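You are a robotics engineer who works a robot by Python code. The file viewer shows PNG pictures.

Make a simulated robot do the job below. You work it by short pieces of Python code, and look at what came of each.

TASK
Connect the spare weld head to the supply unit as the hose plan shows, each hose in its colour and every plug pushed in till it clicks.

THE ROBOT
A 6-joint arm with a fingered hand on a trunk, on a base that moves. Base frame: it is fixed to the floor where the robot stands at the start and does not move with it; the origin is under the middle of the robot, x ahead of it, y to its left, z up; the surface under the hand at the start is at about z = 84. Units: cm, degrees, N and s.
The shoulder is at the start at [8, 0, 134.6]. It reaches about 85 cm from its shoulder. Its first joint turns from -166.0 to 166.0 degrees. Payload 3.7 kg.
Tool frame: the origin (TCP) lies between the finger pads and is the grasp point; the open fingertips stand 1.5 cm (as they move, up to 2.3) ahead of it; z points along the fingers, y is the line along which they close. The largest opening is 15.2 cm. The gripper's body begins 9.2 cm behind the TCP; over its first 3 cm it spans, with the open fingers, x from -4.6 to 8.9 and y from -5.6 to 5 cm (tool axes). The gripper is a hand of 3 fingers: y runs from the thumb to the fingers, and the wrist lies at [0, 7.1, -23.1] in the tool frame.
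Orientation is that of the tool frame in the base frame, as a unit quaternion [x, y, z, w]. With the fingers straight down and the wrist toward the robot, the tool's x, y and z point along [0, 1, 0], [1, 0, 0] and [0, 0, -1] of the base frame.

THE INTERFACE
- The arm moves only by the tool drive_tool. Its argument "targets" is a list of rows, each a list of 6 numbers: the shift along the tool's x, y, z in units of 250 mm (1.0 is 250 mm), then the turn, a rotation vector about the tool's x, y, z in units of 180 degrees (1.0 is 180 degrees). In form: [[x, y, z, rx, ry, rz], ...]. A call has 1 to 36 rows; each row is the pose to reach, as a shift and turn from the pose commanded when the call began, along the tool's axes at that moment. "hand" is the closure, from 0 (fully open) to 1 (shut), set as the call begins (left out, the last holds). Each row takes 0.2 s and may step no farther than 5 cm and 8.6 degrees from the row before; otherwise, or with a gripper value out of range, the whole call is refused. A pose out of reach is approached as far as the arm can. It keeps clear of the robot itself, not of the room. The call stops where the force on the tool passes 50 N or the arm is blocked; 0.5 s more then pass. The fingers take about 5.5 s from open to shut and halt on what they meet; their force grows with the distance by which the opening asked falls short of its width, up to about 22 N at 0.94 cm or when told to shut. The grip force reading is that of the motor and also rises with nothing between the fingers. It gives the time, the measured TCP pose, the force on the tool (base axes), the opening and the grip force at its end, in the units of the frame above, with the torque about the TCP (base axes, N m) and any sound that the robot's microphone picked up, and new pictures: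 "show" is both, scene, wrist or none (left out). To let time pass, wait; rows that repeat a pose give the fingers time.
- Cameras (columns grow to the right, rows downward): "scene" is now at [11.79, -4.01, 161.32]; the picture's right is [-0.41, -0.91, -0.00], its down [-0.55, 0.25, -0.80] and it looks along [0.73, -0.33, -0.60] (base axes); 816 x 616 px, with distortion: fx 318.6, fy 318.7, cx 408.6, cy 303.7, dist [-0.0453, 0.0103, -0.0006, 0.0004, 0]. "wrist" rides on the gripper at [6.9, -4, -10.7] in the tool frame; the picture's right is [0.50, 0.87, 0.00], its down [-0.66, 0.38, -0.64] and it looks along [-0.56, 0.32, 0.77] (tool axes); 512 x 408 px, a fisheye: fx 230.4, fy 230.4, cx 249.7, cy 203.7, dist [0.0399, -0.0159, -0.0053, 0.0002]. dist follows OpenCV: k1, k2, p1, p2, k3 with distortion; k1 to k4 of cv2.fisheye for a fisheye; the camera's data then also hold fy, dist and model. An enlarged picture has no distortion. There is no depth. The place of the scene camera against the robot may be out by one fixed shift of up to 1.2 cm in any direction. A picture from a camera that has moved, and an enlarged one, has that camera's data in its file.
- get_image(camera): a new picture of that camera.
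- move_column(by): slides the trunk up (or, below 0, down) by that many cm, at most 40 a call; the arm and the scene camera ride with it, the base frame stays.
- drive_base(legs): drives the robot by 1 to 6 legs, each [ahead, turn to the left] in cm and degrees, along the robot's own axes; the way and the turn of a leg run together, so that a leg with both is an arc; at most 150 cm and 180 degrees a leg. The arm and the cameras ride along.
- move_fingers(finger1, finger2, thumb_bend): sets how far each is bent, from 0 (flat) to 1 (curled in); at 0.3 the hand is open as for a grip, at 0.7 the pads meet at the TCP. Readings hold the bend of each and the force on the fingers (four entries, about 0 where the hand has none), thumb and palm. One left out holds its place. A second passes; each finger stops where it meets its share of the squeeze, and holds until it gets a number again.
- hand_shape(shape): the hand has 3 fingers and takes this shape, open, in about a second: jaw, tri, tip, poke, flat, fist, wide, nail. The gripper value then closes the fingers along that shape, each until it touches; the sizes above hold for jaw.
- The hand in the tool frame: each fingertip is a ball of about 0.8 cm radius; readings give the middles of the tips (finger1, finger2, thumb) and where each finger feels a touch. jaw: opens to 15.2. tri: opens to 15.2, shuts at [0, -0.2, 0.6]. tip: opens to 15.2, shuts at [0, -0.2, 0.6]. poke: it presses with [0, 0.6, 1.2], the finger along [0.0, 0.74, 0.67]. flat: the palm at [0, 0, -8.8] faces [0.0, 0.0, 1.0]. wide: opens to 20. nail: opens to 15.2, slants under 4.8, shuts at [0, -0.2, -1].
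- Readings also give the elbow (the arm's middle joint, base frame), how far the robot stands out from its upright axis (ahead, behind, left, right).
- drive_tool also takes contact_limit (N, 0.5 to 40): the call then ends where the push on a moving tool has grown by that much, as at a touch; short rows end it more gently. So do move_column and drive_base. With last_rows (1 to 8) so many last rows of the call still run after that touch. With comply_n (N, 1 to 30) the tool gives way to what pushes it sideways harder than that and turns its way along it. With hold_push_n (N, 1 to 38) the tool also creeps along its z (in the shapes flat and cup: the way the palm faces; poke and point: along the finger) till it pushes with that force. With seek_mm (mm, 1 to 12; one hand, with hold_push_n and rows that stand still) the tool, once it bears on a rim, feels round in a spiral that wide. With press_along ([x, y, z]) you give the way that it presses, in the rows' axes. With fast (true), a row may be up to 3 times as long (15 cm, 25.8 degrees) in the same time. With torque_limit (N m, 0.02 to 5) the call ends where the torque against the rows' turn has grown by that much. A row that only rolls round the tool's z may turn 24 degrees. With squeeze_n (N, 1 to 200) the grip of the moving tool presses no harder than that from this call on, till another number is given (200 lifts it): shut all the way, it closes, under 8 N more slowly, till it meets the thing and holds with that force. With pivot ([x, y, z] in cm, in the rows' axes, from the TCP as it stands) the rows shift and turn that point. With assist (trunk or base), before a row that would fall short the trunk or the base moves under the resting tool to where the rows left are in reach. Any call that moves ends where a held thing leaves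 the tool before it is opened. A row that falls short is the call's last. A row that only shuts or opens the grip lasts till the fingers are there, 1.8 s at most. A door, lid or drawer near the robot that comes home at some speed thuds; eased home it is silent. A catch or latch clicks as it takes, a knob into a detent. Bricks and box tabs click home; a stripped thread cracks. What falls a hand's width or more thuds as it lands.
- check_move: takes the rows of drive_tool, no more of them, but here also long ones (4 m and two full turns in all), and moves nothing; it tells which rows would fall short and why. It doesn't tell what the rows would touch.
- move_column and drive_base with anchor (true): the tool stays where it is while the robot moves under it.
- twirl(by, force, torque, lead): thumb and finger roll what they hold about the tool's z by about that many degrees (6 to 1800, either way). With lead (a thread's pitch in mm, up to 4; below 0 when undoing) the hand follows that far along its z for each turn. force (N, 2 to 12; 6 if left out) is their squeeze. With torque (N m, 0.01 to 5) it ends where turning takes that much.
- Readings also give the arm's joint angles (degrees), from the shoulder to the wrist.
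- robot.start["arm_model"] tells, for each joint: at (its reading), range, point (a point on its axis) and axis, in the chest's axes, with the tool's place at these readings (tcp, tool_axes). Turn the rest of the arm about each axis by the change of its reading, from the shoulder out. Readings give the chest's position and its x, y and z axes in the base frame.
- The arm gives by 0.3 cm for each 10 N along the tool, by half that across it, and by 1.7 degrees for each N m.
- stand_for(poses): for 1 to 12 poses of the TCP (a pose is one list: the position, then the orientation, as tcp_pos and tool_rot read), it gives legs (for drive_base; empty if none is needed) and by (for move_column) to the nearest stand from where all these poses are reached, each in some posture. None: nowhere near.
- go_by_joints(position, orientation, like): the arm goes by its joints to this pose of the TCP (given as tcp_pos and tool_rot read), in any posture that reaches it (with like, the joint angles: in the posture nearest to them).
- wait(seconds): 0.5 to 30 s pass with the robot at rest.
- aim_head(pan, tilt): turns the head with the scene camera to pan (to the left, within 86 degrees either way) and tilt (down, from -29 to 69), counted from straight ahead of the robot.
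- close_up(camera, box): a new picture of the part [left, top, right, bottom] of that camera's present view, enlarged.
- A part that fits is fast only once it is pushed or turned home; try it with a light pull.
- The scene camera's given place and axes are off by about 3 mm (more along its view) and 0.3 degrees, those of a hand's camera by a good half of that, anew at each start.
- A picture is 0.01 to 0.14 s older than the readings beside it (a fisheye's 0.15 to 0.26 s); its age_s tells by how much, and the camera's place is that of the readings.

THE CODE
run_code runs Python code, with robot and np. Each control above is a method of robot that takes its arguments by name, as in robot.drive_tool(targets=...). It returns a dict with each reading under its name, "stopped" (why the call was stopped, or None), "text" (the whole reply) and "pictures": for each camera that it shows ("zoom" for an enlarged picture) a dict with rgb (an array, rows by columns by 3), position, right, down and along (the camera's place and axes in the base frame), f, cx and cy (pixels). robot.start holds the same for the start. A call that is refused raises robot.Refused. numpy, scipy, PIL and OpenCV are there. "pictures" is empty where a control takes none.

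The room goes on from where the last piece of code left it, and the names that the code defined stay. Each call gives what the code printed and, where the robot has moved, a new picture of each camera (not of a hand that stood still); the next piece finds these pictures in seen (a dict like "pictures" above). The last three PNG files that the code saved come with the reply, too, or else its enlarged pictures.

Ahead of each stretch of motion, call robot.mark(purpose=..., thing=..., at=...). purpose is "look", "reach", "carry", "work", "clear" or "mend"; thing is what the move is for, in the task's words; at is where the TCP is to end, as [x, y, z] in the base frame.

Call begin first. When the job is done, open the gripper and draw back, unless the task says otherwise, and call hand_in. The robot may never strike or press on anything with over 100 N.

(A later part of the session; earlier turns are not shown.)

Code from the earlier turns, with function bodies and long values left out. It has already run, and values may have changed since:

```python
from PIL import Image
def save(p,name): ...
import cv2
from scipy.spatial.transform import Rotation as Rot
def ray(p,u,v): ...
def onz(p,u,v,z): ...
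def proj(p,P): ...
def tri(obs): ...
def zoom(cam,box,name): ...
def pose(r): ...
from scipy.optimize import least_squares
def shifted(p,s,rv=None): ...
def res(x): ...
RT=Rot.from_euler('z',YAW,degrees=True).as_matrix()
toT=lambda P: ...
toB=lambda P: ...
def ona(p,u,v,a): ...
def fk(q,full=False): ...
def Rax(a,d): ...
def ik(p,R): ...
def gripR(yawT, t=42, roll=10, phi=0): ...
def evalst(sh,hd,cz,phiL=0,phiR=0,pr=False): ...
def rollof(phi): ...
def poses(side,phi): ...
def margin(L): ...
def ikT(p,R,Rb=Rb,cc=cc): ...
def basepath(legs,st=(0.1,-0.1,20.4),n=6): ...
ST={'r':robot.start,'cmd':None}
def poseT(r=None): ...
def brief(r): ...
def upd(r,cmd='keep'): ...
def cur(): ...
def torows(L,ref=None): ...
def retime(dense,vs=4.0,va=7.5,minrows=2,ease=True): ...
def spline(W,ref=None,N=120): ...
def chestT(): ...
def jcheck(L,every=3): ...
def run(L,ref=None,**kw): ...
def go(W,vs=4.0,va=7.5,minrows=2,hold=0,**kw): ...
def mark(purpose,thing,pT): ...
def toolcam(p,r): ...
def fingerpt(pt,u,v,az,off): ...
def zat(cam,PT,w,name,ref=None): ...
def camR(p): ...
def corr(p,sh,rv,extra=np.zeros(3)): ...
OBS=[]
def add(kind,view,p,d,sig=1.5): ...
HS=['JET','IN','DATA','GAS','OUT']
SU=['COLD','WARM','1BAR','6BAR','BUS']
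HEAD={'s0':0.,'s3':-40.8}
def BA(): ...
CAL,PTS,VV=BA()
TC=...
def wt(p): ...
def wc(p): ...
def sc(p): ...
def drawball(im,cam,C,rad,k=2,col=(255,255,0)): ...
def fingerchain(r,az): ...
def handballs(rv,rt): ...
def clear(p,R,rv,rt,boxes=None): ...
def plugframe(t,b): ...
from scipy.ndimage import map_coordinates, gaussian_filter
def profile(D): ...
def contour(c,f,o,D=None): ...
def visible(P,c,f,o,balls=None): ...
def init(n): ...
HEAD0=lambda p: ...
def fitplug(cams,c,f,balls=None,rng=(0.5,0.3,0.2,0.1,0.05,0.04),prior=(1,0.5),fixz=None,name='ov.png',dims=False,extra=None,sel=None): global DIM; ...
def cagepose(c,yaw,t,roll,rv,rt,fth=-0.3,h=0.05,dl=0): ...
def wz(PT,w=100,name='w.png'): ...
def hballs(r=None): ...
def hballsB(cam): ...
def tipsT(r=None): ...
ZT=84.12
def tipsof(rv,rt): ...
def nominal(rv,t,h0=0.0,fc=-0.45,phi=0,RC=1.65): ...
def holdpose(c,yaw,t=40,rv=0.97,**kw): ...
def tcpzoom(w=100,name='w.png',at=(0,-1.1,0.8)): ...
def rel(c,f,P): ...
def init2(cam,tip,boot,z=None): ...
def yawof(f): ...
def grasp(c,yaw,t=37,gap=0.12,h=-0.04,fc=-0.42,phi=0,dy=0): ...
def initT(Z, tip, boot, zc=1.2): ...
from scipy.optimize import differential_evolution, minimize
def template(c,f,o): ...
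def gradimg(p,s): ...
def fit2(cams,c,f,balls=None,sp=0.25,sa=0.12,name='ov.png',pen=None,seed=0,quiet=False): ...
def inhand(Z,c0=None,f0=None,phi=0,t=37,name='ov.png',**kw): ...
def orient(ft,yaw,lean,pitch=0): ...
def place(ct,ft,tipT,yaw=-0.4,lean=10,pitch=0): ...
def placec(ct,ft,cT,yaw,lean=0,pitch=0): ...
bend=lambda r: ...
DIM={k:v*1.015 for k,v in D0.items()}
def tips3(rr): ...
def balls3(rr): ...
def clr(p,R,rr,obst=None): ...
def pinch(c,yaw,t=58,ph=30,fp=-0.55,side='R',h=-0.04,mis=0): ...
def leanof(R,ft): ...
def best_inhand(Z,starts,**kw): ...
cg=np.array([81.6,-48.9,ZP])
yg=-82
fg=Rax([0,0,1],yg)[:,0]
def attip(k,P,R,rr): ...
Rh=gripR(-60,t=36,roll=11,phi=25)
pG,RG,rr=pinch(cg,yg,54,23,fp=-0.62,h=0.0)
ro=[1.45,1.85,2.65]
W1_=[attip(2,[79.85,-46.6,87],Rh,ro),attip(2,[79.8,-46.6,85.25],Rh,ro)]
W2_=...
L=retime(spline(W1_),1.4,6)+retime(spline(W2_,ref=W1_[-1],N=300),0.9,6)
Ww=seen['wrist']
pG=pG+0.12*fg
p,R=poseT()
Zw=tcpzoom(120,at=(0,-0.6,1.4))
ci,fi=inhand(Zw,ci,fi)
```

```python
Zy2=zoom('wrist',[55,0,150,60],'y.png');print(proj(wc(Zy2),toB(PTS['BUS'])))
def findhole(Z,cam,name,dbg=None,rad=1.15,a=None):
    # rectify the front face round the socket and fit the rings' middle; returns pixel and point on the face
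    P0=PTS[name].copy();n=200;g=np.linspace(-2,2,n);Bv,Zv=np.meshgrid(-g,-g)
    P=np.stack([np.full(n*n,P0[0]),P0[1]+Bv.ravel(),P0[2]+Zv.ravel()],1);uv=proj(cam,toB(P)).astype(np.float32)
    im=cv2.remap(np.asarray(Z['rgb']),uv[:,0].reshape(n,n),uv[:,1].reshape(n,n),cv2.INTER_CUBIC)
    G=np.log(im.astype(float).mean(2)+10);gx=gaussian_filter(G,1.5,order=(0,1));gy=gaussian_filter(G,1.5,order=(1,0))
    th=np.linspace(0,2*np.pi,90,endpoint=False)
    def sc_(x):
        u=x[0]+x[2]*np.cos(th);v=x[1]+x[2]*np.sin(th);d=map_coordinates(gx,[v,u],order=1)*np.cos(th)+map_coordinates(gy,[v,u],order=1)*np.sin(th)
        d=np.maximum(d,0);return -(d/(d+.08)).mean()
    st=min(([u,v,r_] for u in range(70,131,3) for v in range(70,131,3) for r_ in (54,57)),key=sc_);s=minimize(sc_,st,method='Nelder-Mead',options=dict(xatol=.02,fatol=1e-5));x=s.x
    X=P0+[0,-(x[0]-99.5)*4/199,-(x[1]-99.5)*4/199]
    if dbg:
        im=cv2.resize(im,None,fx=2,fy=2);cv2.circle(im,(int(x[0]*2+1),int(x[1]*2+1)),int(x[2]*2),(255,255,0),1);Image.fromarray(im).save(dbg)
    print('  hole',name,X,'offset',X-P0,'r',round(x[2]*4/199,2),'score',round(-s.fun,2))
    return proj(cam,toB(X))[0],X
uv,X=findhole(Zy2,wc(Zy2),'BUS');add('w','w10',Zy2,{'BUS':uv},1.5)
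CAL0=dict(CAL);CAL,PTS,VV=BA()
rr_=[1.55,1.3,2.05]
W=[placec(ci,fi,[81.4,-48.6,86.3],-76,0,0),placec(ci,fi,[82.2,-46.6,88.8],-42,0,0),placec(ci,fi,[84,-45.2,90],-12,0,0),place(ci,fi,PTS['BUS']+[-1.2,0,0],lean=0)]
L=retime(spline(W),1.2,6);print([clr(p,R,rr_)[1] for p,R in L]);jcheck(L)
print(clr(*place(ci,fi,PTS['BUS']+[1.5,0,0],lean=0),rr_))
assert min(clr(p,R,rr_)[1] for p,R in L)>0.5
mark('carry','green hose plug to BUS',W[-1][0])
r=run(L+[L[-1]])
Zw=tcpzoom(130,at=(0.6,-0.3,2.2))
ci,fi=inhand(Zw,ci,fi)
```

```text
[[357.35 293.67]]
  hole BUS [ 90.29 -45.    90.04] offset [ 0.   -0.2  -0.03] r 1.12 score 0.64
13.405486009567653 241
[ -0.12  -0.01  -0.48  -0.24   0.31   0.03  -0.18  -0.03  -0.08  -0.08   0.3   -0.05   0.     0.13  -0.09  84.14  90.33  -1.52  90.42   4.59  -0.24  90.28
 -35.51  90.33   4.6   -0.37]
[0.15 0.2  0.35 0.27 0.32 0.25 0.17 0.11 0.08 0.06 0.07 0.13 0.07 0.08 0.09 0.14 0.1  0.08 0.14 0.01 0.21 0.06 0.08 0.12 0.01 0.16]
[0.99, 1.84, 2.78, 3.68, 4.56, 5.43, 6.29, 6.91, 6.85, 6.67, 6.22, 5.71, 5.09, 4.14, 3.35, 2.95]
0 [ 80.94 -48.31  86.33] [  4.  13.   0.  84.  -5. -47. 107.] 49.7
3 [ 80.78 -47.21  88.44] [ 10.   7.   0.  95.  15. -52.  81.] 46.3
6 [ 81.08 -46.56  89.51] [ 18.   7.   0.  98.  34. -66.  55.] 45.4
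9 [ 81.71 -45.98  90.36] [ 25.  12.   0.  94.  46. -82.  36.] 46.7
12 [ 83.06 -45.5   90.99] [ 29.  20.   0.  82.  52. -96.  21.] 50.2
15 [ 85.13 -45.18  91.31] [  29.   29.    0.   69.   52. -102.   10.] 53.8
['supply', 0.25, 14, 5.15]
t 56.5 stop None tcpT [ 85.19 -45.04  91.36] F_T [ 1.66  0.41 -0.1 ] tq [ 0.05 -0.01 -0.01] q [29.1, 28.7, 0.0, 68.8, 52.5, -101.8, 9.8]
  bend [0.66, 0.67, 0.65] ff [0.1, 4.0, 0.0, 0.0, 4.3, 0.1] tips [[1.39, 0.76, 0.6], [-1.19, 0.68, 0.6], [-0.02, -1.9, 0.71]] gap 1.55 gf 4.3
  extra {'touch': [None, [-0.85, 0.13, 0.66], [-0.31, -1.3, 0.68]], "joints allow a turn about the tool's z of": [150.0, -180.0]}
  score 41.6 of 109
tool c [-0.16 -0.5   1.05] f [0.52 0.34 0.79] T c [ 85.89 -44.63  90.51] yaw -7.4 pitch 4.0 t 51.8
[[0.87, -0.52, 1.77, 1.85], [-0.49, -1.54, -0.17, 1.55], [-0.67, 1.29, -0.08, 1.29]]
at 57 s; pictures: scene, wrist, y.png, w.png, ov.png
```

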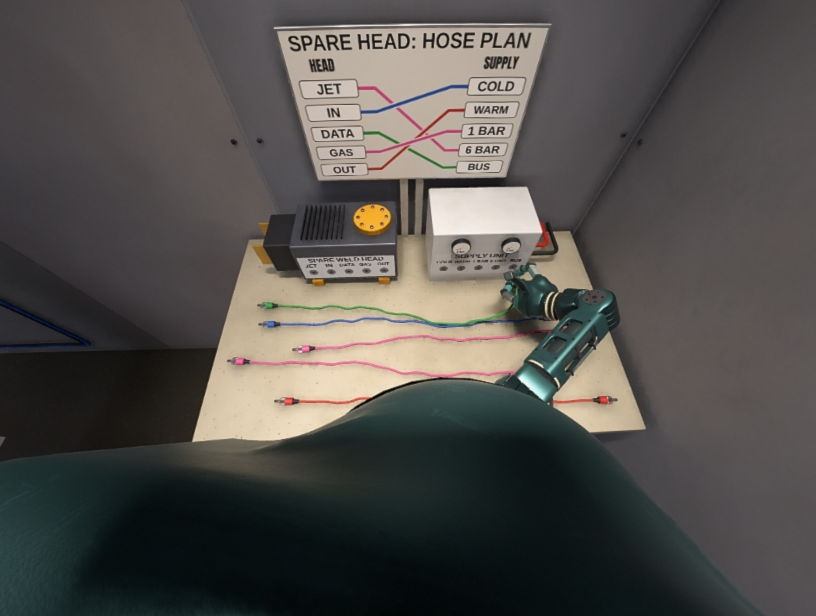

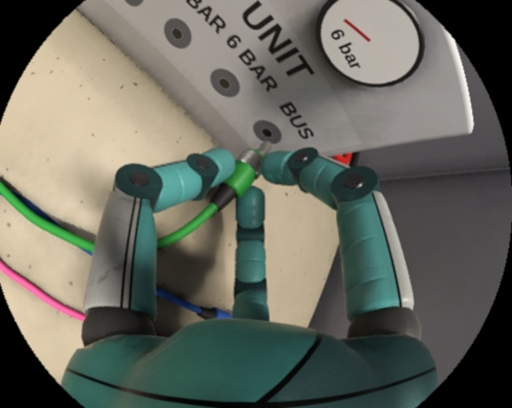

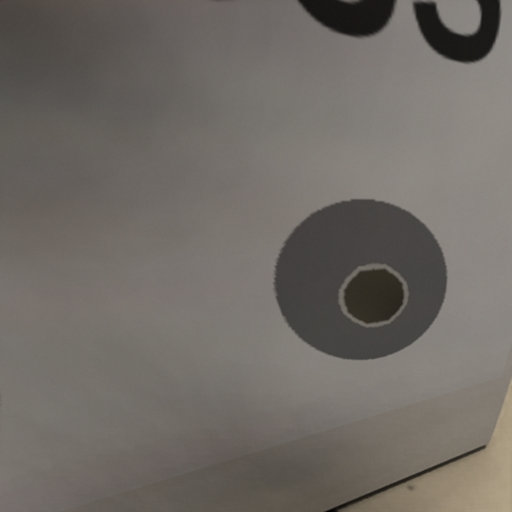

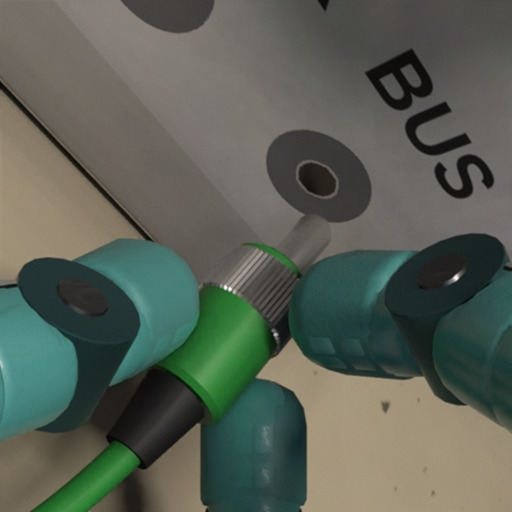

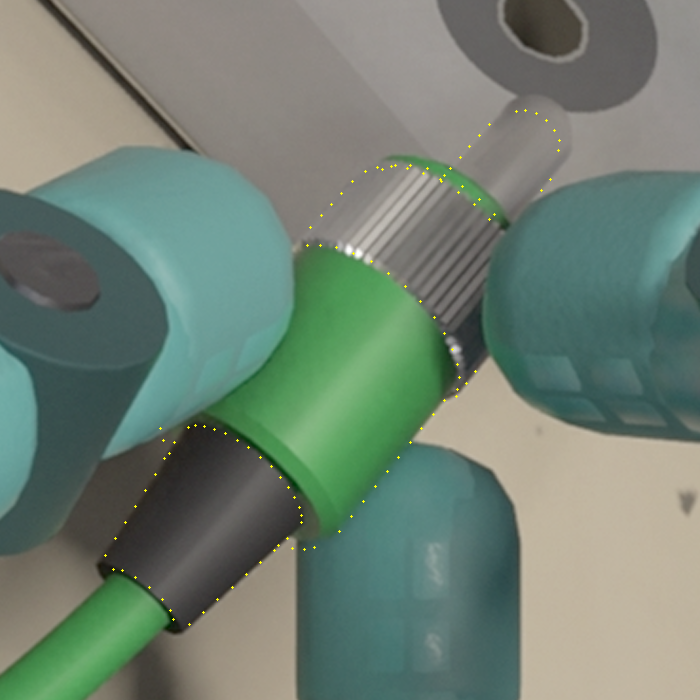

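```python
def projv(p,P):
    Q=(P-p['position'])@camR(p);return Q[:,:2]/Q[:,2:]*p['f']+[p['cx'],p['cy']]
def mkpen(Z,apex=None,boot=None,side='R',wu=1.0):
    cam=wt(Z);T=np.array(ST['r']['fingertips']);A_,B_=(T[1] if side=='R' else T[0]),T[2]
    def pen(C,F):
        out=np.zeros(len(C))
        if apex is not None:
            V=cam['position']-C;V-=F*(V*F).sum(1)[:,None];V/=np.linalg.norm(V,axis=1)[:,None]
            out+=((projv(cam,C+F*(DIM['tip']-.05)+V*(DIM['rp']-.1))-apex)**2).sum(1)/2**2*.7
        if boot is not None: out+=((projv(cam,C+F*DIM['boot'])-boot)**2).sum(1)/2**2*.7
        d=lambda P:np.linalg.norm(np.cross(P-C,F),axis=1)
        out+=wu*((d(A_)-d(B_)-0.2)/0.15)**2*.5
        return out
    return pen
for k in range(2):
    c_,f_=inhand(Zw,np.array([-0.15,-0.5,1.25]),np.array([.55,.3,.78]),sp=0.15,sa=0.06,pen=mkpen(Zw,(323,217),(127,451.5)),seed=k)
ci,fi=c_,f_
Zy=zoom('wrist',[150,10,300,160],'y.png')
for n in ('BUS','6BAR','1BAR'):
    uv,X=findhole(Zy,wc(Zy),n,dbg='h.png' if n=='BUS' else None);add('w','w11',Zy,{n:uv},1)
def toolT(Z):
    # tool pose in the table frame, from the picture's own camera data
    M=camR(Z)@camR(TC).T;M=Rot.from_matrix(M).as_matrix();return toT(np.array(Z['position'])-M@TC['position']),RT.T@M
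for p,R in (toolT(Zy),poseT(),cur()): print(p,'tip',p+R@(ci+DIM['tip']*fi),R@fi)
```

```text
score 39.5 of 106
tool c [-0.11 -0.48  1.09] f [0.57 0.33 0.75] T c [ 85.95 -44.63  90.52] yaw -5.8 pitch 7.3 t 48.8
[[0.89, -0.55, 1.71, 1.8], [-0.61, -1.54, -0.14, 1.54], [-0.7, 1.3, -0.05, 1.3]]
  score 39.5 of 106
tool c [-0.11 -0.48  1.09] f [0.57 0.33 0.75] T c [ 85.95 -44.63  90.52] yaw -5.8 pitch 7.3 t 48.8
[[0.89, -0.55, 1.71, 1.8], [-0.61, -1.54, -0.14, 1.54], [-0.7, 1.3, -0.05, 1.3]]
  hole BUS [ 90.22 -44.81  90.06] offset [ 0.   -0.1  -0.27] r 1.12 score 0.57
  hole 6BAR [ 90.25 -40.15  90.04] offset [ 0.   -0.04 -0.28] r 1.13 score 0.63
  hole 1BAR [ 90.28 -35.48  90.03] offset [ 0.    0.03 -0.3 ] r 1.13 score 0.63
[ 85.19 -45.04  91.23] tip [ 88.9  -44.96  90.75] [ 0.99 -0.11  0.12]
[ 85.19 -45.04  91.36] tip [ 88.9  -44.93  90.9 ] [ 0.99 -0.1   0.13]
[ 85.13 -45.18  91.31] tip [ 88.84 -45.09  90.81] [ 0.99 -0.11  0.12]
at 60 s; pictures: ov.png, y.png, h.png
```

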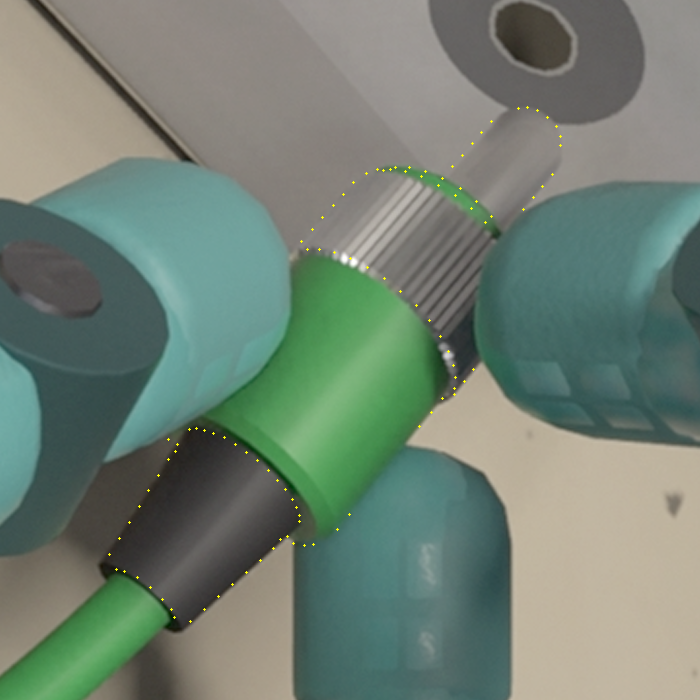

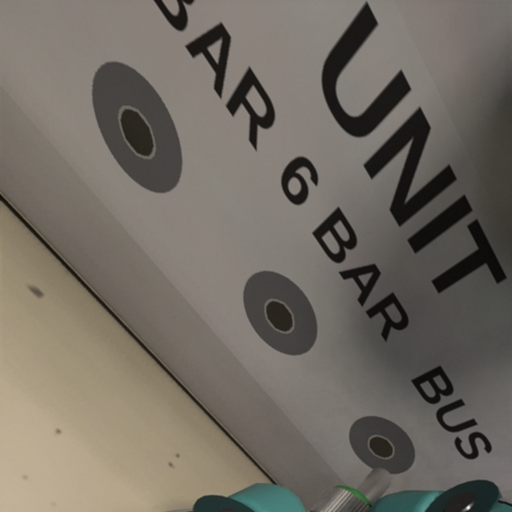

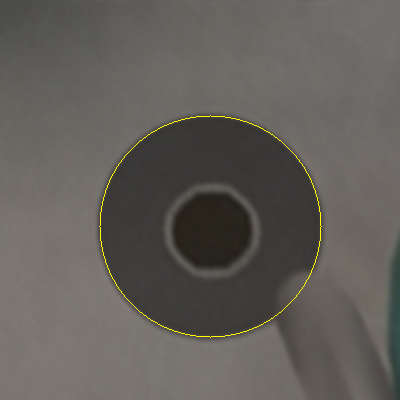

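```python
def findhole(Z,cam,name,dbg=None,quiet=False):
    P0=PTS[name].copy();n=200;g=np.linspace(-2,2,n);Bv,Zv=np.meshgrid(-g,-g)
    P=np.stack([np.full(n*n,P0[0]),P0[1]+Bv.ravel(),P0[2]+Zv.ravel()],1);uv=proj(cam,toB(P)).astype(np.float32)
    im=cv2.remap(np.asarray(Z['rgb']),uv[:,0].reshape(n,n),uv[:,1].reshape(n,n),cv2.INTER_CUBIC)
    G=np.log(im.astype(float).mean(2)+10);gx=gaussian_filter(G,1.2,order=(0,1));gy=gaussian_filter(G,1.2,order=(1,0))
    th=np.linspace(0,2*np.pi,72,endpoint=False)
    def ring(x,r_,sg=1):
        u=x[0]+r_*np.cos(th);v=x[1]+r_*np.sin(th);d=sg*(map_coordinates(gx,[v,u],order=1)*np.cos(th)+map_coordinates(gy,[v,u],order=1)*np.sin(th))
        d=np.maximum(d,0);return (d/(d+.1)).mean()
    st=max(([u,v] for u in range(66,135,2) for v in range(66,135,2)),key=lambda x:ring(x,19)+0.7*ring([x[0]-1,x[1]-2],56))
    s=minimize(lambda x:-ring(x,x[2])-ring(x,x[2]+5,-1),np.r_[st,19.],method='Nelder-Mead',options=dict(xatol=.02,fatol=1e-5,initial_simplex=np.r_[st,19.]+np.r_[np.zeros((1,3)),np.eye(3)]));x=s.x
    X=P0+[0,-(x[0]-99.5)*4/199,-(x[1]-99.5)*4/199]
    im=cv2.resize(im,None,fx=2,fy=2);cv2.circle(im,(int(x[0]*2+1),int(x[1]*2+1)),int(x[2]*2),(255,255,0),1);ST['him']=im;ST['hs']=-s.fun
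    if dbg: Image.fromarray(im).save(dbg)
    if not quiet: print('  hole',name,X,'offset',X-P0,'r',round(x[2]*4/199,2),'score',round(-s.fun,2))
    return proj(cam,toB(X))[0],X
OBS[:]=[o for o in OBS if o[2] not in('w10','w11')]
add('w','w10',Zy2,{'BUS':(373.5,295.5)},1.5)
for n in ('BUS','6BAR','1BAR'):
    uv,X=findhole(Zy,wc(Zy),n);add('w','w11',Zy,{n:uv},0.7)
import inspect
def BA(pn=0.09):
    names=sorted({o[0] for o in OBS if o[0] not in HS+SU});views=sorted({o[2] for o in OBS})
    def unpack(x):
        c=dict(ss=x[0:3],sc=x[3:6],sr=x[6:9],ws=x[9:12],wr=x[12:15],zt=x[15]);P={}
        for k,NS in enumerate((HS,SU)):
            a,b,z,sp,yw=x[16+5*k:21+5*k]
            for i,n in enumerate(NS): P[n]=np.array([a+(i-2)*sp*np.sin(np.radians(yw)),b-(i-2)*sp,z])
        for i,n in enumerate(names): P[n]=np.r_[x[26+2*i:28+2*i],x[15]+0.86]
        return c,P,dict(zip(views,x[26+2*len(names):].reshape(-1,6)))
    def res(x):
        c,P,V=unpack(x);out=[c['ss']/0.7,c['sc']/0.3,c['sr']/0.25,(c['ws']-[-.02,.21,0])/[.06,.06,.17],c['wr']/0.15]
        for v in V.values(): out+= [v[:3]/pn,v[3:]/0.08]
        for n,kind,view,p,u,v,sig in OBS:
            e=V[view]
            q=corr(p,c['sc'],c['sr']+e[3:],Rax([0,0,1],HEAD[view])@c['ss']+e[:3]) if kind=='s' else corr(p,c['ws'],c['wr']+e[3:],e[:3])
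            out.append((proj(q,toB(P[n]))[0]-[u,v])/sig)
        return np.concatenate(out)
    x0=np.r_[np.zeros(15),84.16,90.3,-1.5,90.2,4.6,0,90.3,-35.6,90.2,4.6,0,np.concatenate([PTS[n][:2] for n in names]),np.zeros(6*len(views))]
    s=least_squares(res,x0,loss='soft_l1',max_nfev=30);sd=np.sqrt(np.diag(np.linalg.inv(s.jac.T@s.jac)))
    print(s.cost,len(s.fun));print(s.x[:26].round(3).tolist());print(sd[:26]);return unpack(s.x)
CAL,PTS,VV=BA();print(VV)
ZwC=Zw
Zw=tcpzoom(130,at=(0.6,-0.3,2.2))
print(np.abs(Zw['rgb'].astype(int)-ZwC['rgb']).mean(),Zw['cx'],ZwC['cx'],Zw['cy'],ZwC['cy'])
```

```text
hole BUS [ 90.22 -44.83  90.02] offset [ 0.   -0.12 -0.31] r 0.39 score 1.15
  hole 6BAR [ 90.25 -40.15  90.01] offset [ 0.   -0.04 -0.32] r 0.39 score 1.15
  hole 1BAR [ 90.28 -35.47  90.  ] offset [ 0.    0.04 -0.33] r 0.38 score 1.15
10.121547923738772 253
[-0.176, -0.008, -0.612, -0.157, 0.183, 0.066, -0.203, -0.013, 0.004, -0.02, 0.228, 0.085, -0.001, 0.04, -0.018, 84.113, 90.418, -1.627, 90.259, 4.596, -0.35, 90.288, -35.627, 90.182, 4.596, -0.459]
[0.23 0.24 0.36 0.27 0.3  0.26 0.18 0.12 0.1  0.05 0.05 0.12 0.09 0.08 0.1  0.14 0.12 0.1  0.15 0.02 0.22 0.08 0.07 0.13 0.01 0.16]
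{'s0': array([ 0.02,  0.01,  0.01, -0.01, -0.02,  0.02]), 's3': array([-0.02,  0.  , -0.02, -0.01,  0.02, -0.02]), 'w0': array([-0.03, -0.02,  0.02, -0.02, -0.04,  0.  ]), 'w1': array([ 0.01, -0.02,  0.02,  0.03,  0.01, -0.01]), 'w10': array([ 0.07,  0.07, -0.02,  0.  , -0.01, -0.01]), 'w11': array([ 0.05, -0.06,  0.04,  0.  ,  0.01,  0.01]), 'w3': array([-0.03,  0.  ,  0.02, -0.  ,  0.01, -0.  ]), 'w9': array([-0.08,  0.01, -0.13, -0.01,  0.01, -0.01])}
6.014893849690755 254.4 250.4 442.6 442.6
at 64 s; pictures: w.png
```

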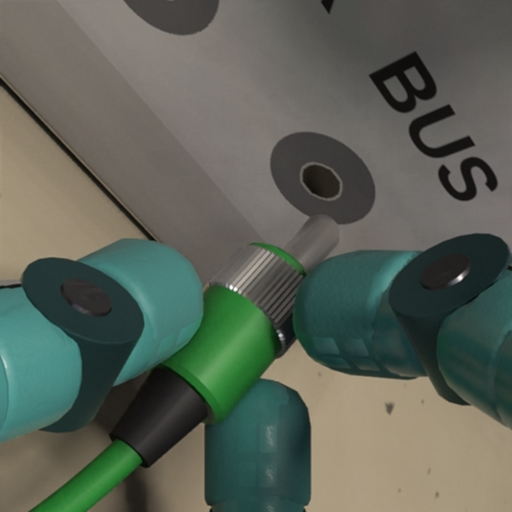

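```python
src_sat=0.05
_g=gradimg
def gradimg(p,s,_g=_g):
    a,b=_g(p,s);return a*2.2,b*2.2
def holetool(name,nbrs=None,Z=None):
    NS=HS if name in HS else SU;i=NS.index(name)
    nbrs=nbrs if nbrs is not None else [n for n in NS[max(0,i-2):i+1]]
    ref=robot.get_image(camera='wrist')['pictures']['wrist'];obs=[];ims=[]
    for n in nbrs:
        Z=zat('wrist',PTS[n],70,'hz.png',ref);uv,X=findhole(Z,wc(Z),n);ims.append(ST['him'])
        if ST['hs']>0.75: obs.append((n,Z,uv))
    Image.fromarray(np.concatenate(ims,1)).resize((250*len(ims),250)).save('hz.png')
    def res(d): return np.concatenate([d/0.1]+[(proj(wc(Z),toB(PTS[n]+d))[0]-uv)/1.5 for n,Z,uv in obs])
    d=least_squares(res,np.zeros(3)).x;print('  hole shift',d,'res',res(d)[3:].round(1))
    p,R=toolT(Z);return R.T@(PTS[name]+d-p),R
AXI=Rax([0,0,1],-0.4)[:,0]
def report(ht,R,c,f):
    e=R@(c+DIM['tip']*f-ht);F=R@f;print('  tip-hole (a,b,z)',e,'yaw',round(yawof(F),1),'pitch',round(np.degrees(np.arcsin(F[2])),1));return e
def aim(ht,R,c,f,depth,lean=0,pitch=0,off=(0,0,0)):
    # pose to command so that the pin's tip stands at that depth on the socket's axis
    p0,R0=cur();Rn=orient(f,-0.4,lean,pitch)
    dp=R@ht+depth*AXI+np.array(off)-Rn@(c+DIM['tip']*f)
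    return p0+R0@R.T@dp,R0@R.T@Rn
ht,Rm=holetool('BUS')
Zw=tcpzoom(130,at=(0.6,-0.3,2.2))
ci,fi=inhand(Zw,ci,fi,sp=0.12,sa=0.06,pen=mkpen(Zw))
report(ht,Rm,ci,fi)
```

```text
hole 1BAR [ 90.29 -35.57  90.07] offset [ 0.    0.06 -0.12] r 0.38 score 1.14
  hole 6BAR [ 90.25 -40.2   90.07] offset [ 0.    0.02 -0.12] r 0.38 score 1.14
  hole BUS [ 90.21 -44.82  90.07] offset [ 0.   -0.01 -0.11] r 0.38 score 1.16
  hole shift [-0.07  0.03 -0.04] res [ 0.2  0.   0.1 -0.2 -0.1  0.1]
  score 55.9 of 107
tool c [-0.15 -0.41  1.2 ] f [0.53 0.36 0.76] T c [ 86.03 -44.71  90.45] yaw -8.6 pitch 5.7 t 49.8
[[0.79, -0.45, 1.81, 1.87], [-0.61, -1.5, -0.09, 1.5], [-0.85, 1.33, 0.01, 1.33]]
  tip-hole (a,b,z) [-1.17 -0.39  0.45] yaw -8.9 pitch 5.3
at 68 s; pictures: hz.png, w.png, ov.png
```

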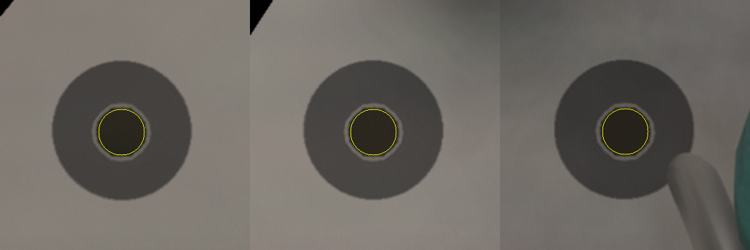

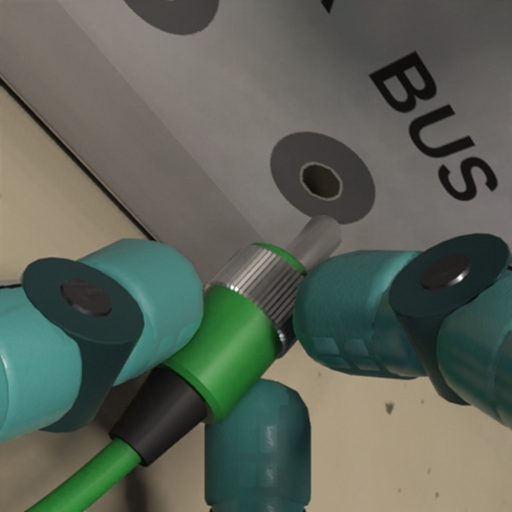

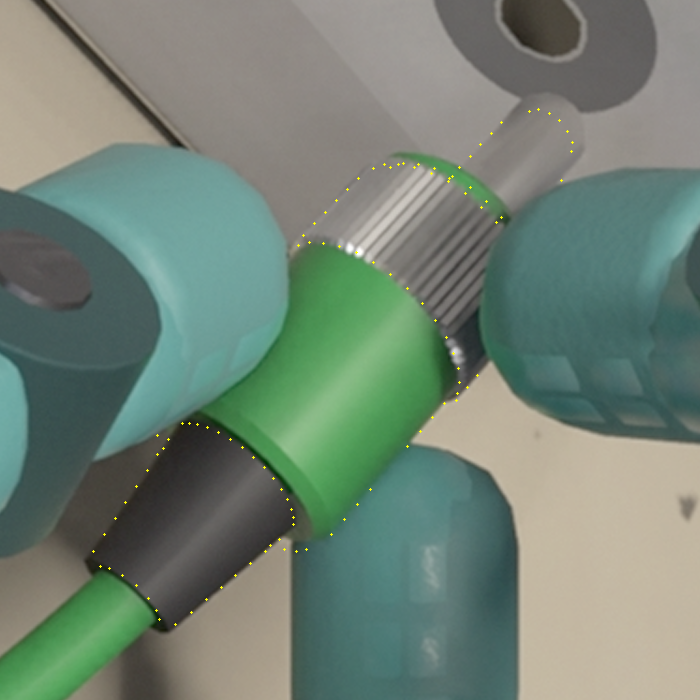

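```python
def mkpen(Z,apex=None,boot=None,side='R',wu=1.0):
    cam=wt(Z);T=np.array(ST['r']['fingertips']);A_,B_=(T[1] if side=='R' else T[0]),T[2]
    def pen(C,F):
        out=np.zeros(len(C))
        if apex is not None:
            V=cam['position']-C;V-=F*(V*F).sum(1)[:,None];V/=np.linalg.norm(V,axis=1)[:,None]
            out+=((projv(cam,C+F*(DIM['tip']-.05)+V*(DIM['rp']-.1))-apex)**2).sum(1)*.5
        if boot is not None: out+=((projv(cam,C+F*DIM['boot'])-boot)**2).sum(1)*.3
        d=lambda P:np.linalg.norm(np.cross(P-C,F),axis=1)
        out+=wu*((d(A_)-d(B_)-0.2)/0.1)**2*.5
        return out
    return pen
ci,fi=inhand(Zw,ci,fi,sp=0.12,sa=0.08,pen=mkpen(Zw,(333,219),(131,451.5)),name='ov0.png')
report(ht,Rm,ci,fi)
P_=aim(ht,Rm,ci,fi,-0.35,lean=4);L=retime(spline([P_]),0.5,3);jcheck(L);print(clr(*P_,rr_))
r=run(L+[L[-1]])
ht,Rm=holetool('BUS')
Zw=tcpzoom(110,at=(0.3,-0.3,1.8))
ci,fi=inhand(Zw,ci,fi,sp=0.1,sa=0.04,pen=mkpen(Zw))
report(ht,Rm,ci,fi)
```

```text
score 50.3 of 106
tool c [-0.01 -0.43  1.1 ] f [0.57 0.35 0.75] T c [ 86.02 -44.64  90.61] yaw -7.1 pitch 7.6 t 48.2
[[0.84, -0.54, 1.63, 1.71], [-0.65, -1.55, -0.22, 1.57], [-0.81, 1.28, -0.12, 1.28]]
  tip-hole (a,b,z) [-1.19 -0.24  0.71] yaw -7.3 pitch 7.2
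0 [ 85.19 -45.18  91.3 ] [  29.   29.    0.   70.   51. -102.   10.] 53.7
3 [ 85.62 -45.19  91.23] [  26.   30.    0.   71.   45. -104.   10.] 53.4
6 [ 86.03 -45.19  91.16] [  24.   31.    0.   71.   39. -105.    9.] 53.2
7 [ 86.08 -45.2   91.15] [  24.   31.    0.   72.   38. -106.    9.] 53.2
['supply', 1.85, 9, 4.85]
t 73.8 stop None tcpT [ 86.09 -45.16  91.12] F_T [0.08 0.35 0.  ] tq [ 0.   -0.01 -0.02] q [24.0, 31.5, 0.0, 71.2, 38.2, -105.5, 8.4]
  bend [0.66, 0.67, 0.65] ff [0.0, 4.2, 0.0, 0.0, 4.2, 0.1] tips [[1.39, 0.76, 0.6], [-1.19, 0.68, 0.6], [-0.02, -1.9, 0.71]] gap 1.55 gf 3.8
  extra {'touch': [None, [-0.91, 0.21, 0.71], [-0.3, -1.42, 0.57]], "joints allow a turn about the tool's z of": [150.0, -180.0]}
  hole 1BAR [ 90.29 -35.59  90.01] offset [ 0.    0.04 -0.17] r 0.38 score 1.16
  hole 6BAR [ 90.25 -40.26  89.99] offset [ 0.   -0.04 -0.19] r 0.39 score 1.15
  hole BUS [ 90.21 -44.94  90.01] offset [ 0.   -0.12 -0.17] r 0.38 score 1.1
  hole shift [-0.16  0.01 -0.  ] res [-0.1  0.3  0.5 -0.3 -0.2 -0.2]
  score 55.8 of 102
tool c [-0.01 -0.41  1.09] f [0.56 0.39 0.73] T c [ 86.76 -44.89  90.2 ] yaw -2.1 pitch 1.2 t 47.1
[[0.88, -0.11, 1.67, 1.68], [-0.6, -1.56, 0.13, 1.57], [-0.86, 1.21, -0.4, 1.28]]
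  tip-hole (a,b,z) [-0.39 -0.14  0.13] yaw -2.2 pitch 1.4
at 75 s; pictures: scene, wrist, hz.png, w.png, ov.png
```

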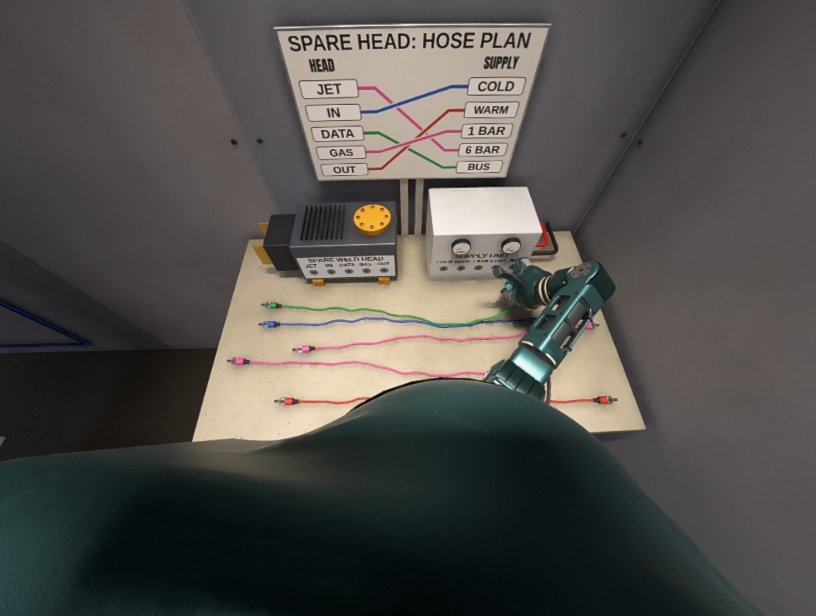

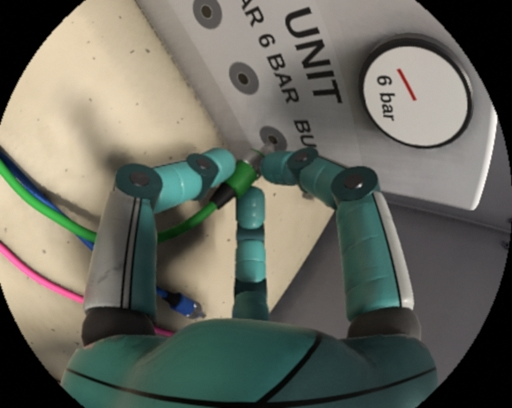

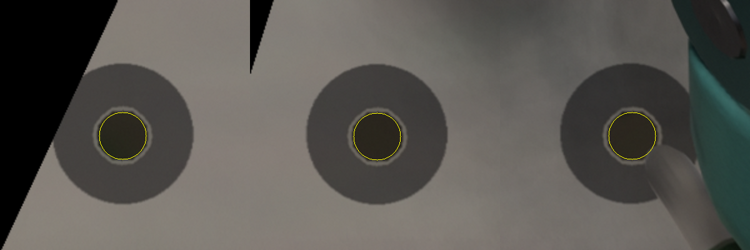

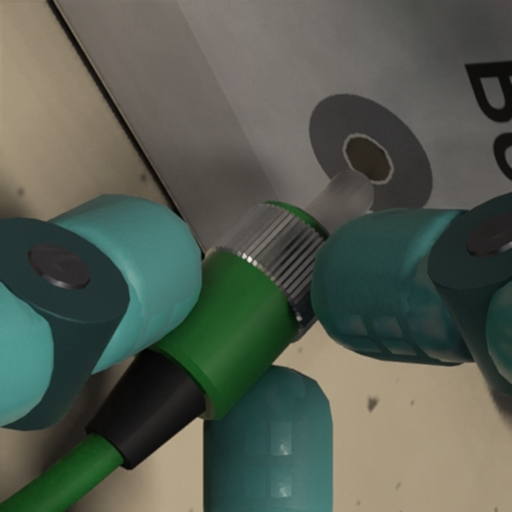

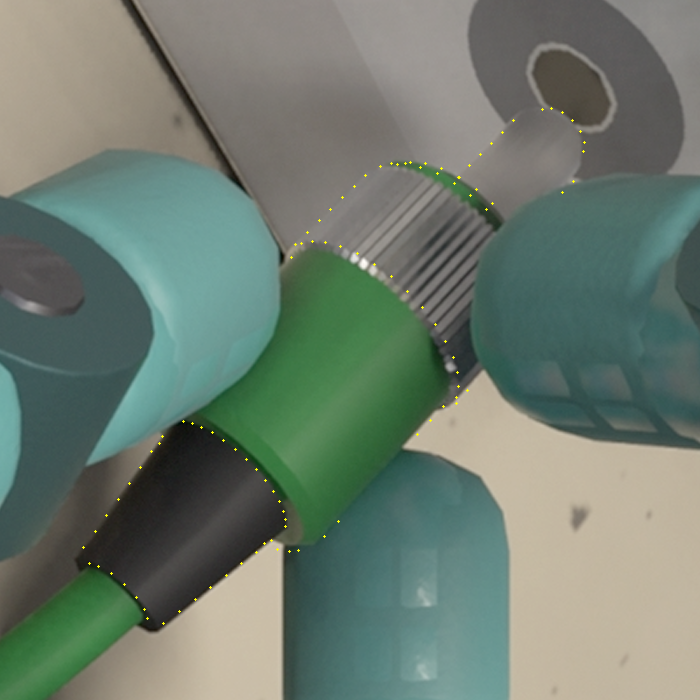

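```python
off=(0,0.02,-0.01)
L=[aim(ht,Rm,ci,fi,d,lean=leanof(Rm,fi),off=off) for d in (-0.35,-0.25,-0.1,0.05,0.2,0.4,0.6,0.8,0.9,0.9)]
mark('work','green hose plug into BUS',L[-1][0])
pa=poseT()[0];hT=cur()[0]+cur()[1]@ht
r=run(L,contact_limit=2.5)
Zw=tcpzoom(110,at=(0.3,-0.3,1.8))
```

```text
t 78.0 stop stopped in row 9: the force on the tool changed by as much as was asked; the commanded pose now lies on the row's line, as far along as the tool got tcpT [ 86.95 -45.13  91.14] F_T [ 0.08  0.35 -0.5 ] tq [-0.04  0.01  0.02] q [22.9, 34.4, 0.0, 66.7, 36.6, -105.5, 7.4]
  bend [0.66, 0.67, 0.65] ff [0.0, 3.9, 0.0, 0.0, 4.3, 0.0] tips [[1.39, 0.76, 0.6], [-1.19, 0.68, 0.6], [0.12, -1.98, 0.66]] gap 1.61 gf 4.4
  extra {'touch': [None, [-0.87, 0.17, 0.75], [-0.28, -1.42, 0.58]], "joints allow a turn about the tool's z of": [150.0, -180.0], 'stopped in row 9': "the force on the tool changed by as much as was asked; the commanded pose now lies on the row's line, as far along as the tool got"}
at 78 s; pictures: scene, wrist, w.png
```

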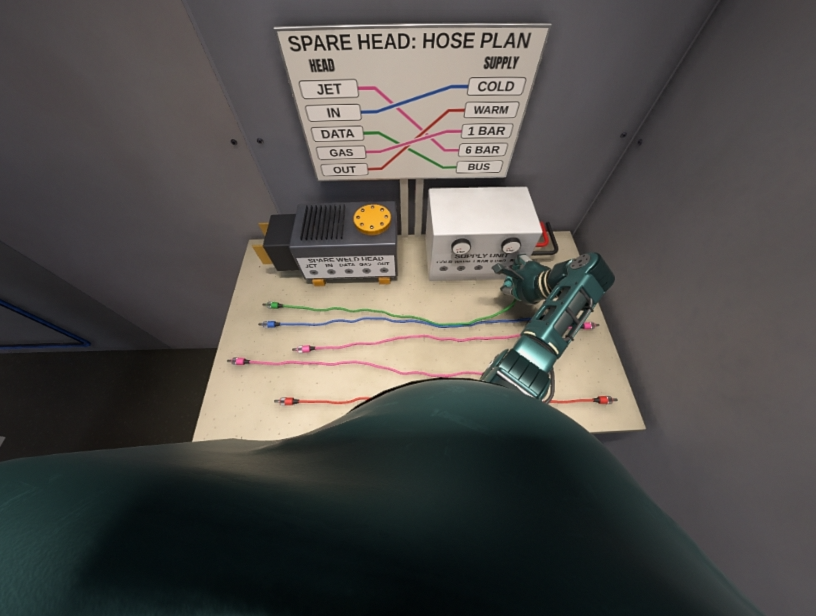

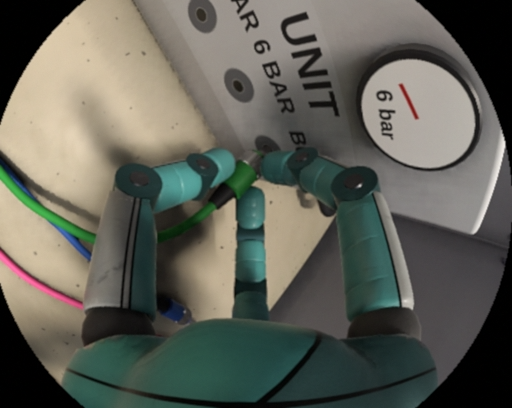

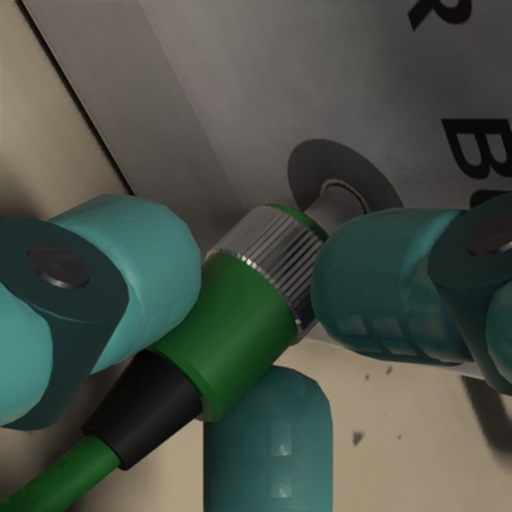

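```python
def tilted(p,R,deg,side='R'):
    T=np.array(ST['r']['fingertips'])@R.T+p;A_,B_=(T[1] if side=='R' else T[0]),T[2];ax=(A_-B_)/np.linalg.norm(A_-B_)
    if ax[1]>0: ax=-ax
    M=Rax(ax,deg);m=(A_+B_)/2;return m+M@(p-m),M@R
p,R=poseT()
L=[]
for d,a in ((.08,2.5),(.17,5),(.28,7.5),(.4,9),(.55,9),(.7,9),(.85,9),(1.0,9),(1.12,9),(1.24,9),(1.36,9),(1.45,9)):
    q,M=tilted(p,R,a);L.append((q+d*AXI,M))
print(L[-1][1][:,2],R[:,2])
r=run(L,contact_limit=7);print(r['text'][-400:])
Zw=tcpzoom(110,at=(0.3,-0.3,1.8))
```

```text
[ 0.83 -0.01 -0.56] [ 0.73 -0.03 -0.68]
t 80.6 stop None tcpT [ 88.15 -45.07  91.19] F_T [-4.8   0.56  0.2 ] tq [ 0.01  0.05 -0.03] q [24.7, 32.8, 0.0, 64.3, 42.3, -99.2, -0.7]
  bend [0.67, 0.67, 0.65] ff [0.3, 4.5, 0.0, 0.0, 4.6, 0.1] tips [[1.38, 0.77, 0.59], [-1.19, 0.68, 0.6], [0.12, -1.98, 0.66]] gap 1.55 gf 4.4
  extra {'touch': [[1.56, 1.4, 1.13], [-0.88, 0.07, 0.63], [-0.24, -1.45, 0.6]], "joints allow a turn about the tool's z of": [160.0, -170.0]}
 0.0, 64.3, 42.3, -99.2, -0.7]
elbow: [38.12, -48.29, 108.11]
joints allow a turn about the tool's z of: [160.0, -170.0]
trunk travel left (down, up): [-70.6, 13.4]
robot x, y, heading: [23.09, -23.6, -40.7]
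stands out: [67.6, 26.8, 30.4, 30.4]
chest position: [23.28, -23.61, 134.6]
chest axes: [[0.757, -0.6534, 0.0007], [0.6534, 0.757, 0.0002], [-0.0007, 0.0003, 1.0]]
head pan, tilt: [18.1, 59.0]
at 81 s; pictures: scene, wrist, w.png
```

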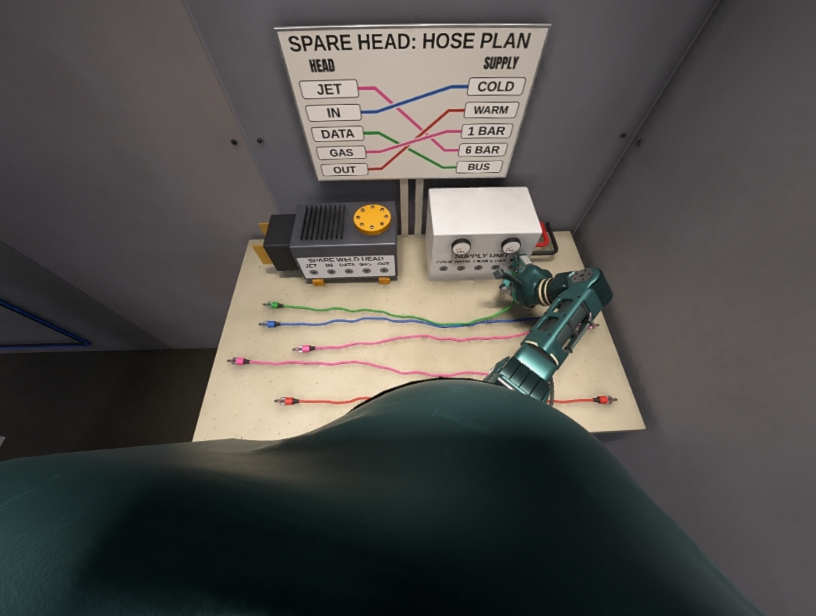

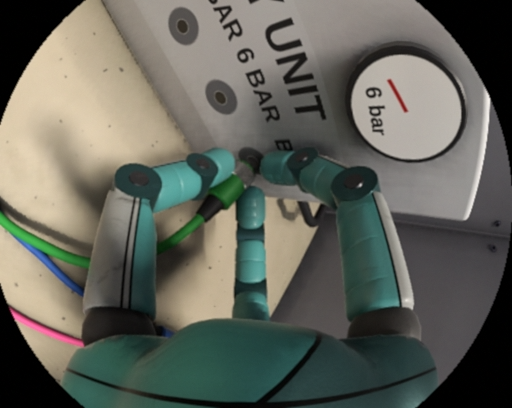

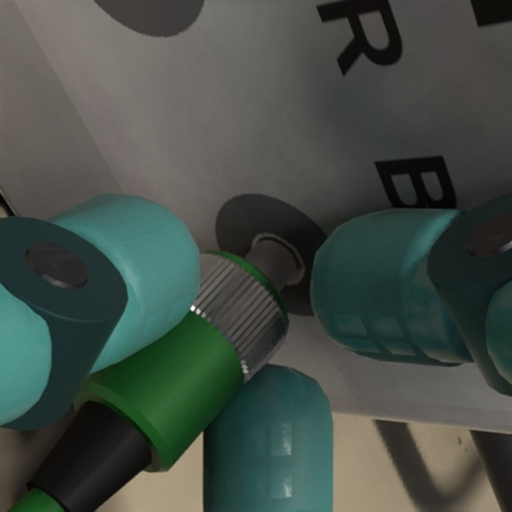

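```python
ht,Rm=holetool('BUS',['1BAR','6BAR'])
Zw=tcpzoom(120,at=(-0.3,-0.6,0.8))
c0=ht-2.5*Rm[0]
for k,f0 in enumerate((Rm[0],fi)):
    c_,f_=inhand(Zw,c0,f0,sp=0.2,sa=0.1,pen=mkpen(Zw),seed=k,name=f'ov{k}.png');report(ht,Rm,c_,f_)
```

```text
hole 1BAR [ 90.29 -35.58  90.05] offset [ 0.    0.04 -0.13] r 0.38 score 1.15
  hole 6BAR [ 90.25 -40.22  90.06] offset [ 0.    0.   -0.13] r 0.38 score 1.15
  hole shift [-0.08  0.02 -0.04] res [ 0.1  0.   0.  -0.1]
  score 58.4 of 112
tool c [-0.78 -0.86  0.54] f [0.5  0.36 0.79] T c [ 87.96 -44.83  89.94] yaw 0.1 pitch 4.0 t 51.9
[[1.71, -0.05, 2.1, 2.1], [0.4, -1.49, 0.42, 1.55], [0.14, 1.43, -0.02, 1.43]]
  tip-hole (a,b,z) [ 0.75 -0.01 -0.02] yaw 0.0 pitch 4.0
  score 58.5 of 112
tool c [-0.78 -0.86  0.54] f [0.5  0.36 0.79] T c [ 87.96 -44.83  89.94] yaw 0.1 pitch 4.0 t 51.9
[[1.71, -0.05, 2.1, 2.1], [0.4, -1.49, 0.42, 1.55], [0.14, 1.43, -0.02, 1.43]]
  tip-hole (a,b,z) [ 0.75 -0.01 -0.02] yaw 0.0 pitch 3.9
at 81 s; pictures: w.png, ov0.png, ov1.png
```

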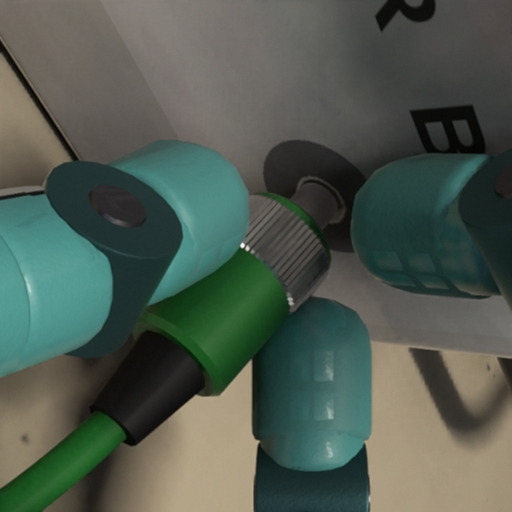

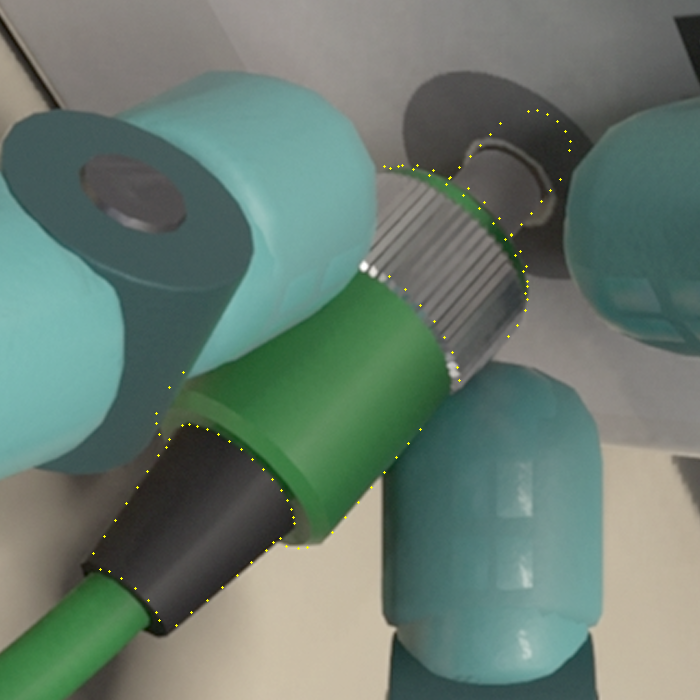

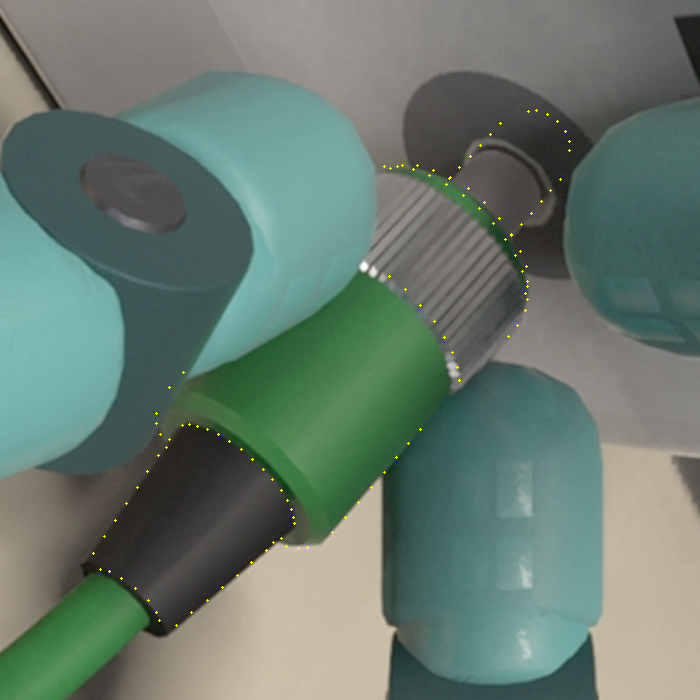

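```python
p,R=cur()
r=run([(p-0.15*AXI,R)])
r=upd(robot.move_fingers(finger2=bend(1.8),thumb_bend=bend(2.35)))
p,R=cur()
r=go([(p-2.75*AXI+[0,0,-0.25],R)],vs=0.9,hold=1)
ht,Rm=holetool('BUS',['1BAR','6BAR'])
Zw=tcpzoom(120,at=ht-2.3*Rm[0])
c_,f_=inhand(Zw,ht-2.25*Rm[0]-0.2*Rm[2],Rm[0]+0.08*Rm[2],sp=0.2,sa=0.1);report(ht,Rm,c_,f_)
```

```text
t 81.0 stop None tcpT [ 88.13 -45.06  91.24] F_T [-2.47  0.04 -0.2 ] tq [-0.03  0.02 -0.01] q [24.7, 32.7, 0.0, 64.6, 42.3, -99.3, -0.7]
  bend [0.66, 0.67, 0.65] ff [0.3, 4.5, 0.0, 0.0, 4.5, 0.1] tips [[1.38, 0.77, 0.59], [-1.19, 0.68, 0.6], [0.12, -1.98, 0.66]] gap 1.55 gf 4.7
  extra {'touch': [None, [-0.95, 0.06, 0.75], [-0.34, -1.38, 0.62]], "joints allow a turn about the tool's z of": [160.0, -170.0]}
t 82.0 stop None tcpT [ 88.18 -45.06  91.17] F_T [-2.64 -0.66 -0.5 ] tq [-0.01 -0.03 -0.01] q [24.7, 32.7, 0.0, 64.4, 42.3, -99.1, -0.8]
  bend [0.67, 0.64, 0.6] ff [2.4, 0.1, 0.1, 0.0, 0.0, 0.1] tips [[1.38, 0.77, 0.59], [-1.68, 1.06, 0.58], [-0.02, -2.85, 0.75]] gap 2.26 gf 1.4
  extra {'mean force': [-1.72, 0.91, 0.77], 'touch': [[1.59, 1.38, 1.07], None, None]}
t 83.5 stop None tcpT [ 85.47 -45.07  90.98] F_T [ 0.74 -0.26 -1.  ] tq [-0.01 -0.03  0.03] q [27.0, 28.8, 0.0, 70.9, 42.6, -102.6, -0.7]
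  bend [0.66, 0.64, 0.61] ff [0.0, 0.0, 0.0, 0.1, 0.0, 0.0] tips [[1.53, 0.81, 0.7], [-1.68, 1.06, 0.58], [-0.01, -2.59, 0.55]] gap 2.19 gf 0.0
  extra {"joints allow a turn about the tool's z of": [160.0, -170.0]}
  hole 1BAR [ 90.29 -35.6   90.02] offset [ 0.    0.03 -0.16] r 0.38 score 1.14
  hole 6BAR [ 90.25 -40.22  90.03] offset [ 0.    0.   -0.15] r 0.38 score 1.14
  hole shift [-0.08  0.02 -0.09] res [ 0.2 -0.   0.  -0. ]
  score 69.9 of 120
tool c [0.45 0.19 2.81] f [0.48 0.39 0.79] T c [ 88.06 -44.98  89.79] yaw -2.1 pitch 4.0 t 51.8
[[-0.9, 0.11, 2.28, 2.28], [-2.44, -2.04, 0.43, 2.08], [-3.08, 1.88, -0.19, 1.89]]
  tip-hole (a,b,z) [ 0.93 -0.2  -0.24] yaw -2.0 pitch 4.1
at 84 s; pictures: scene, wrist, hz.png, w.png, ov.png
```

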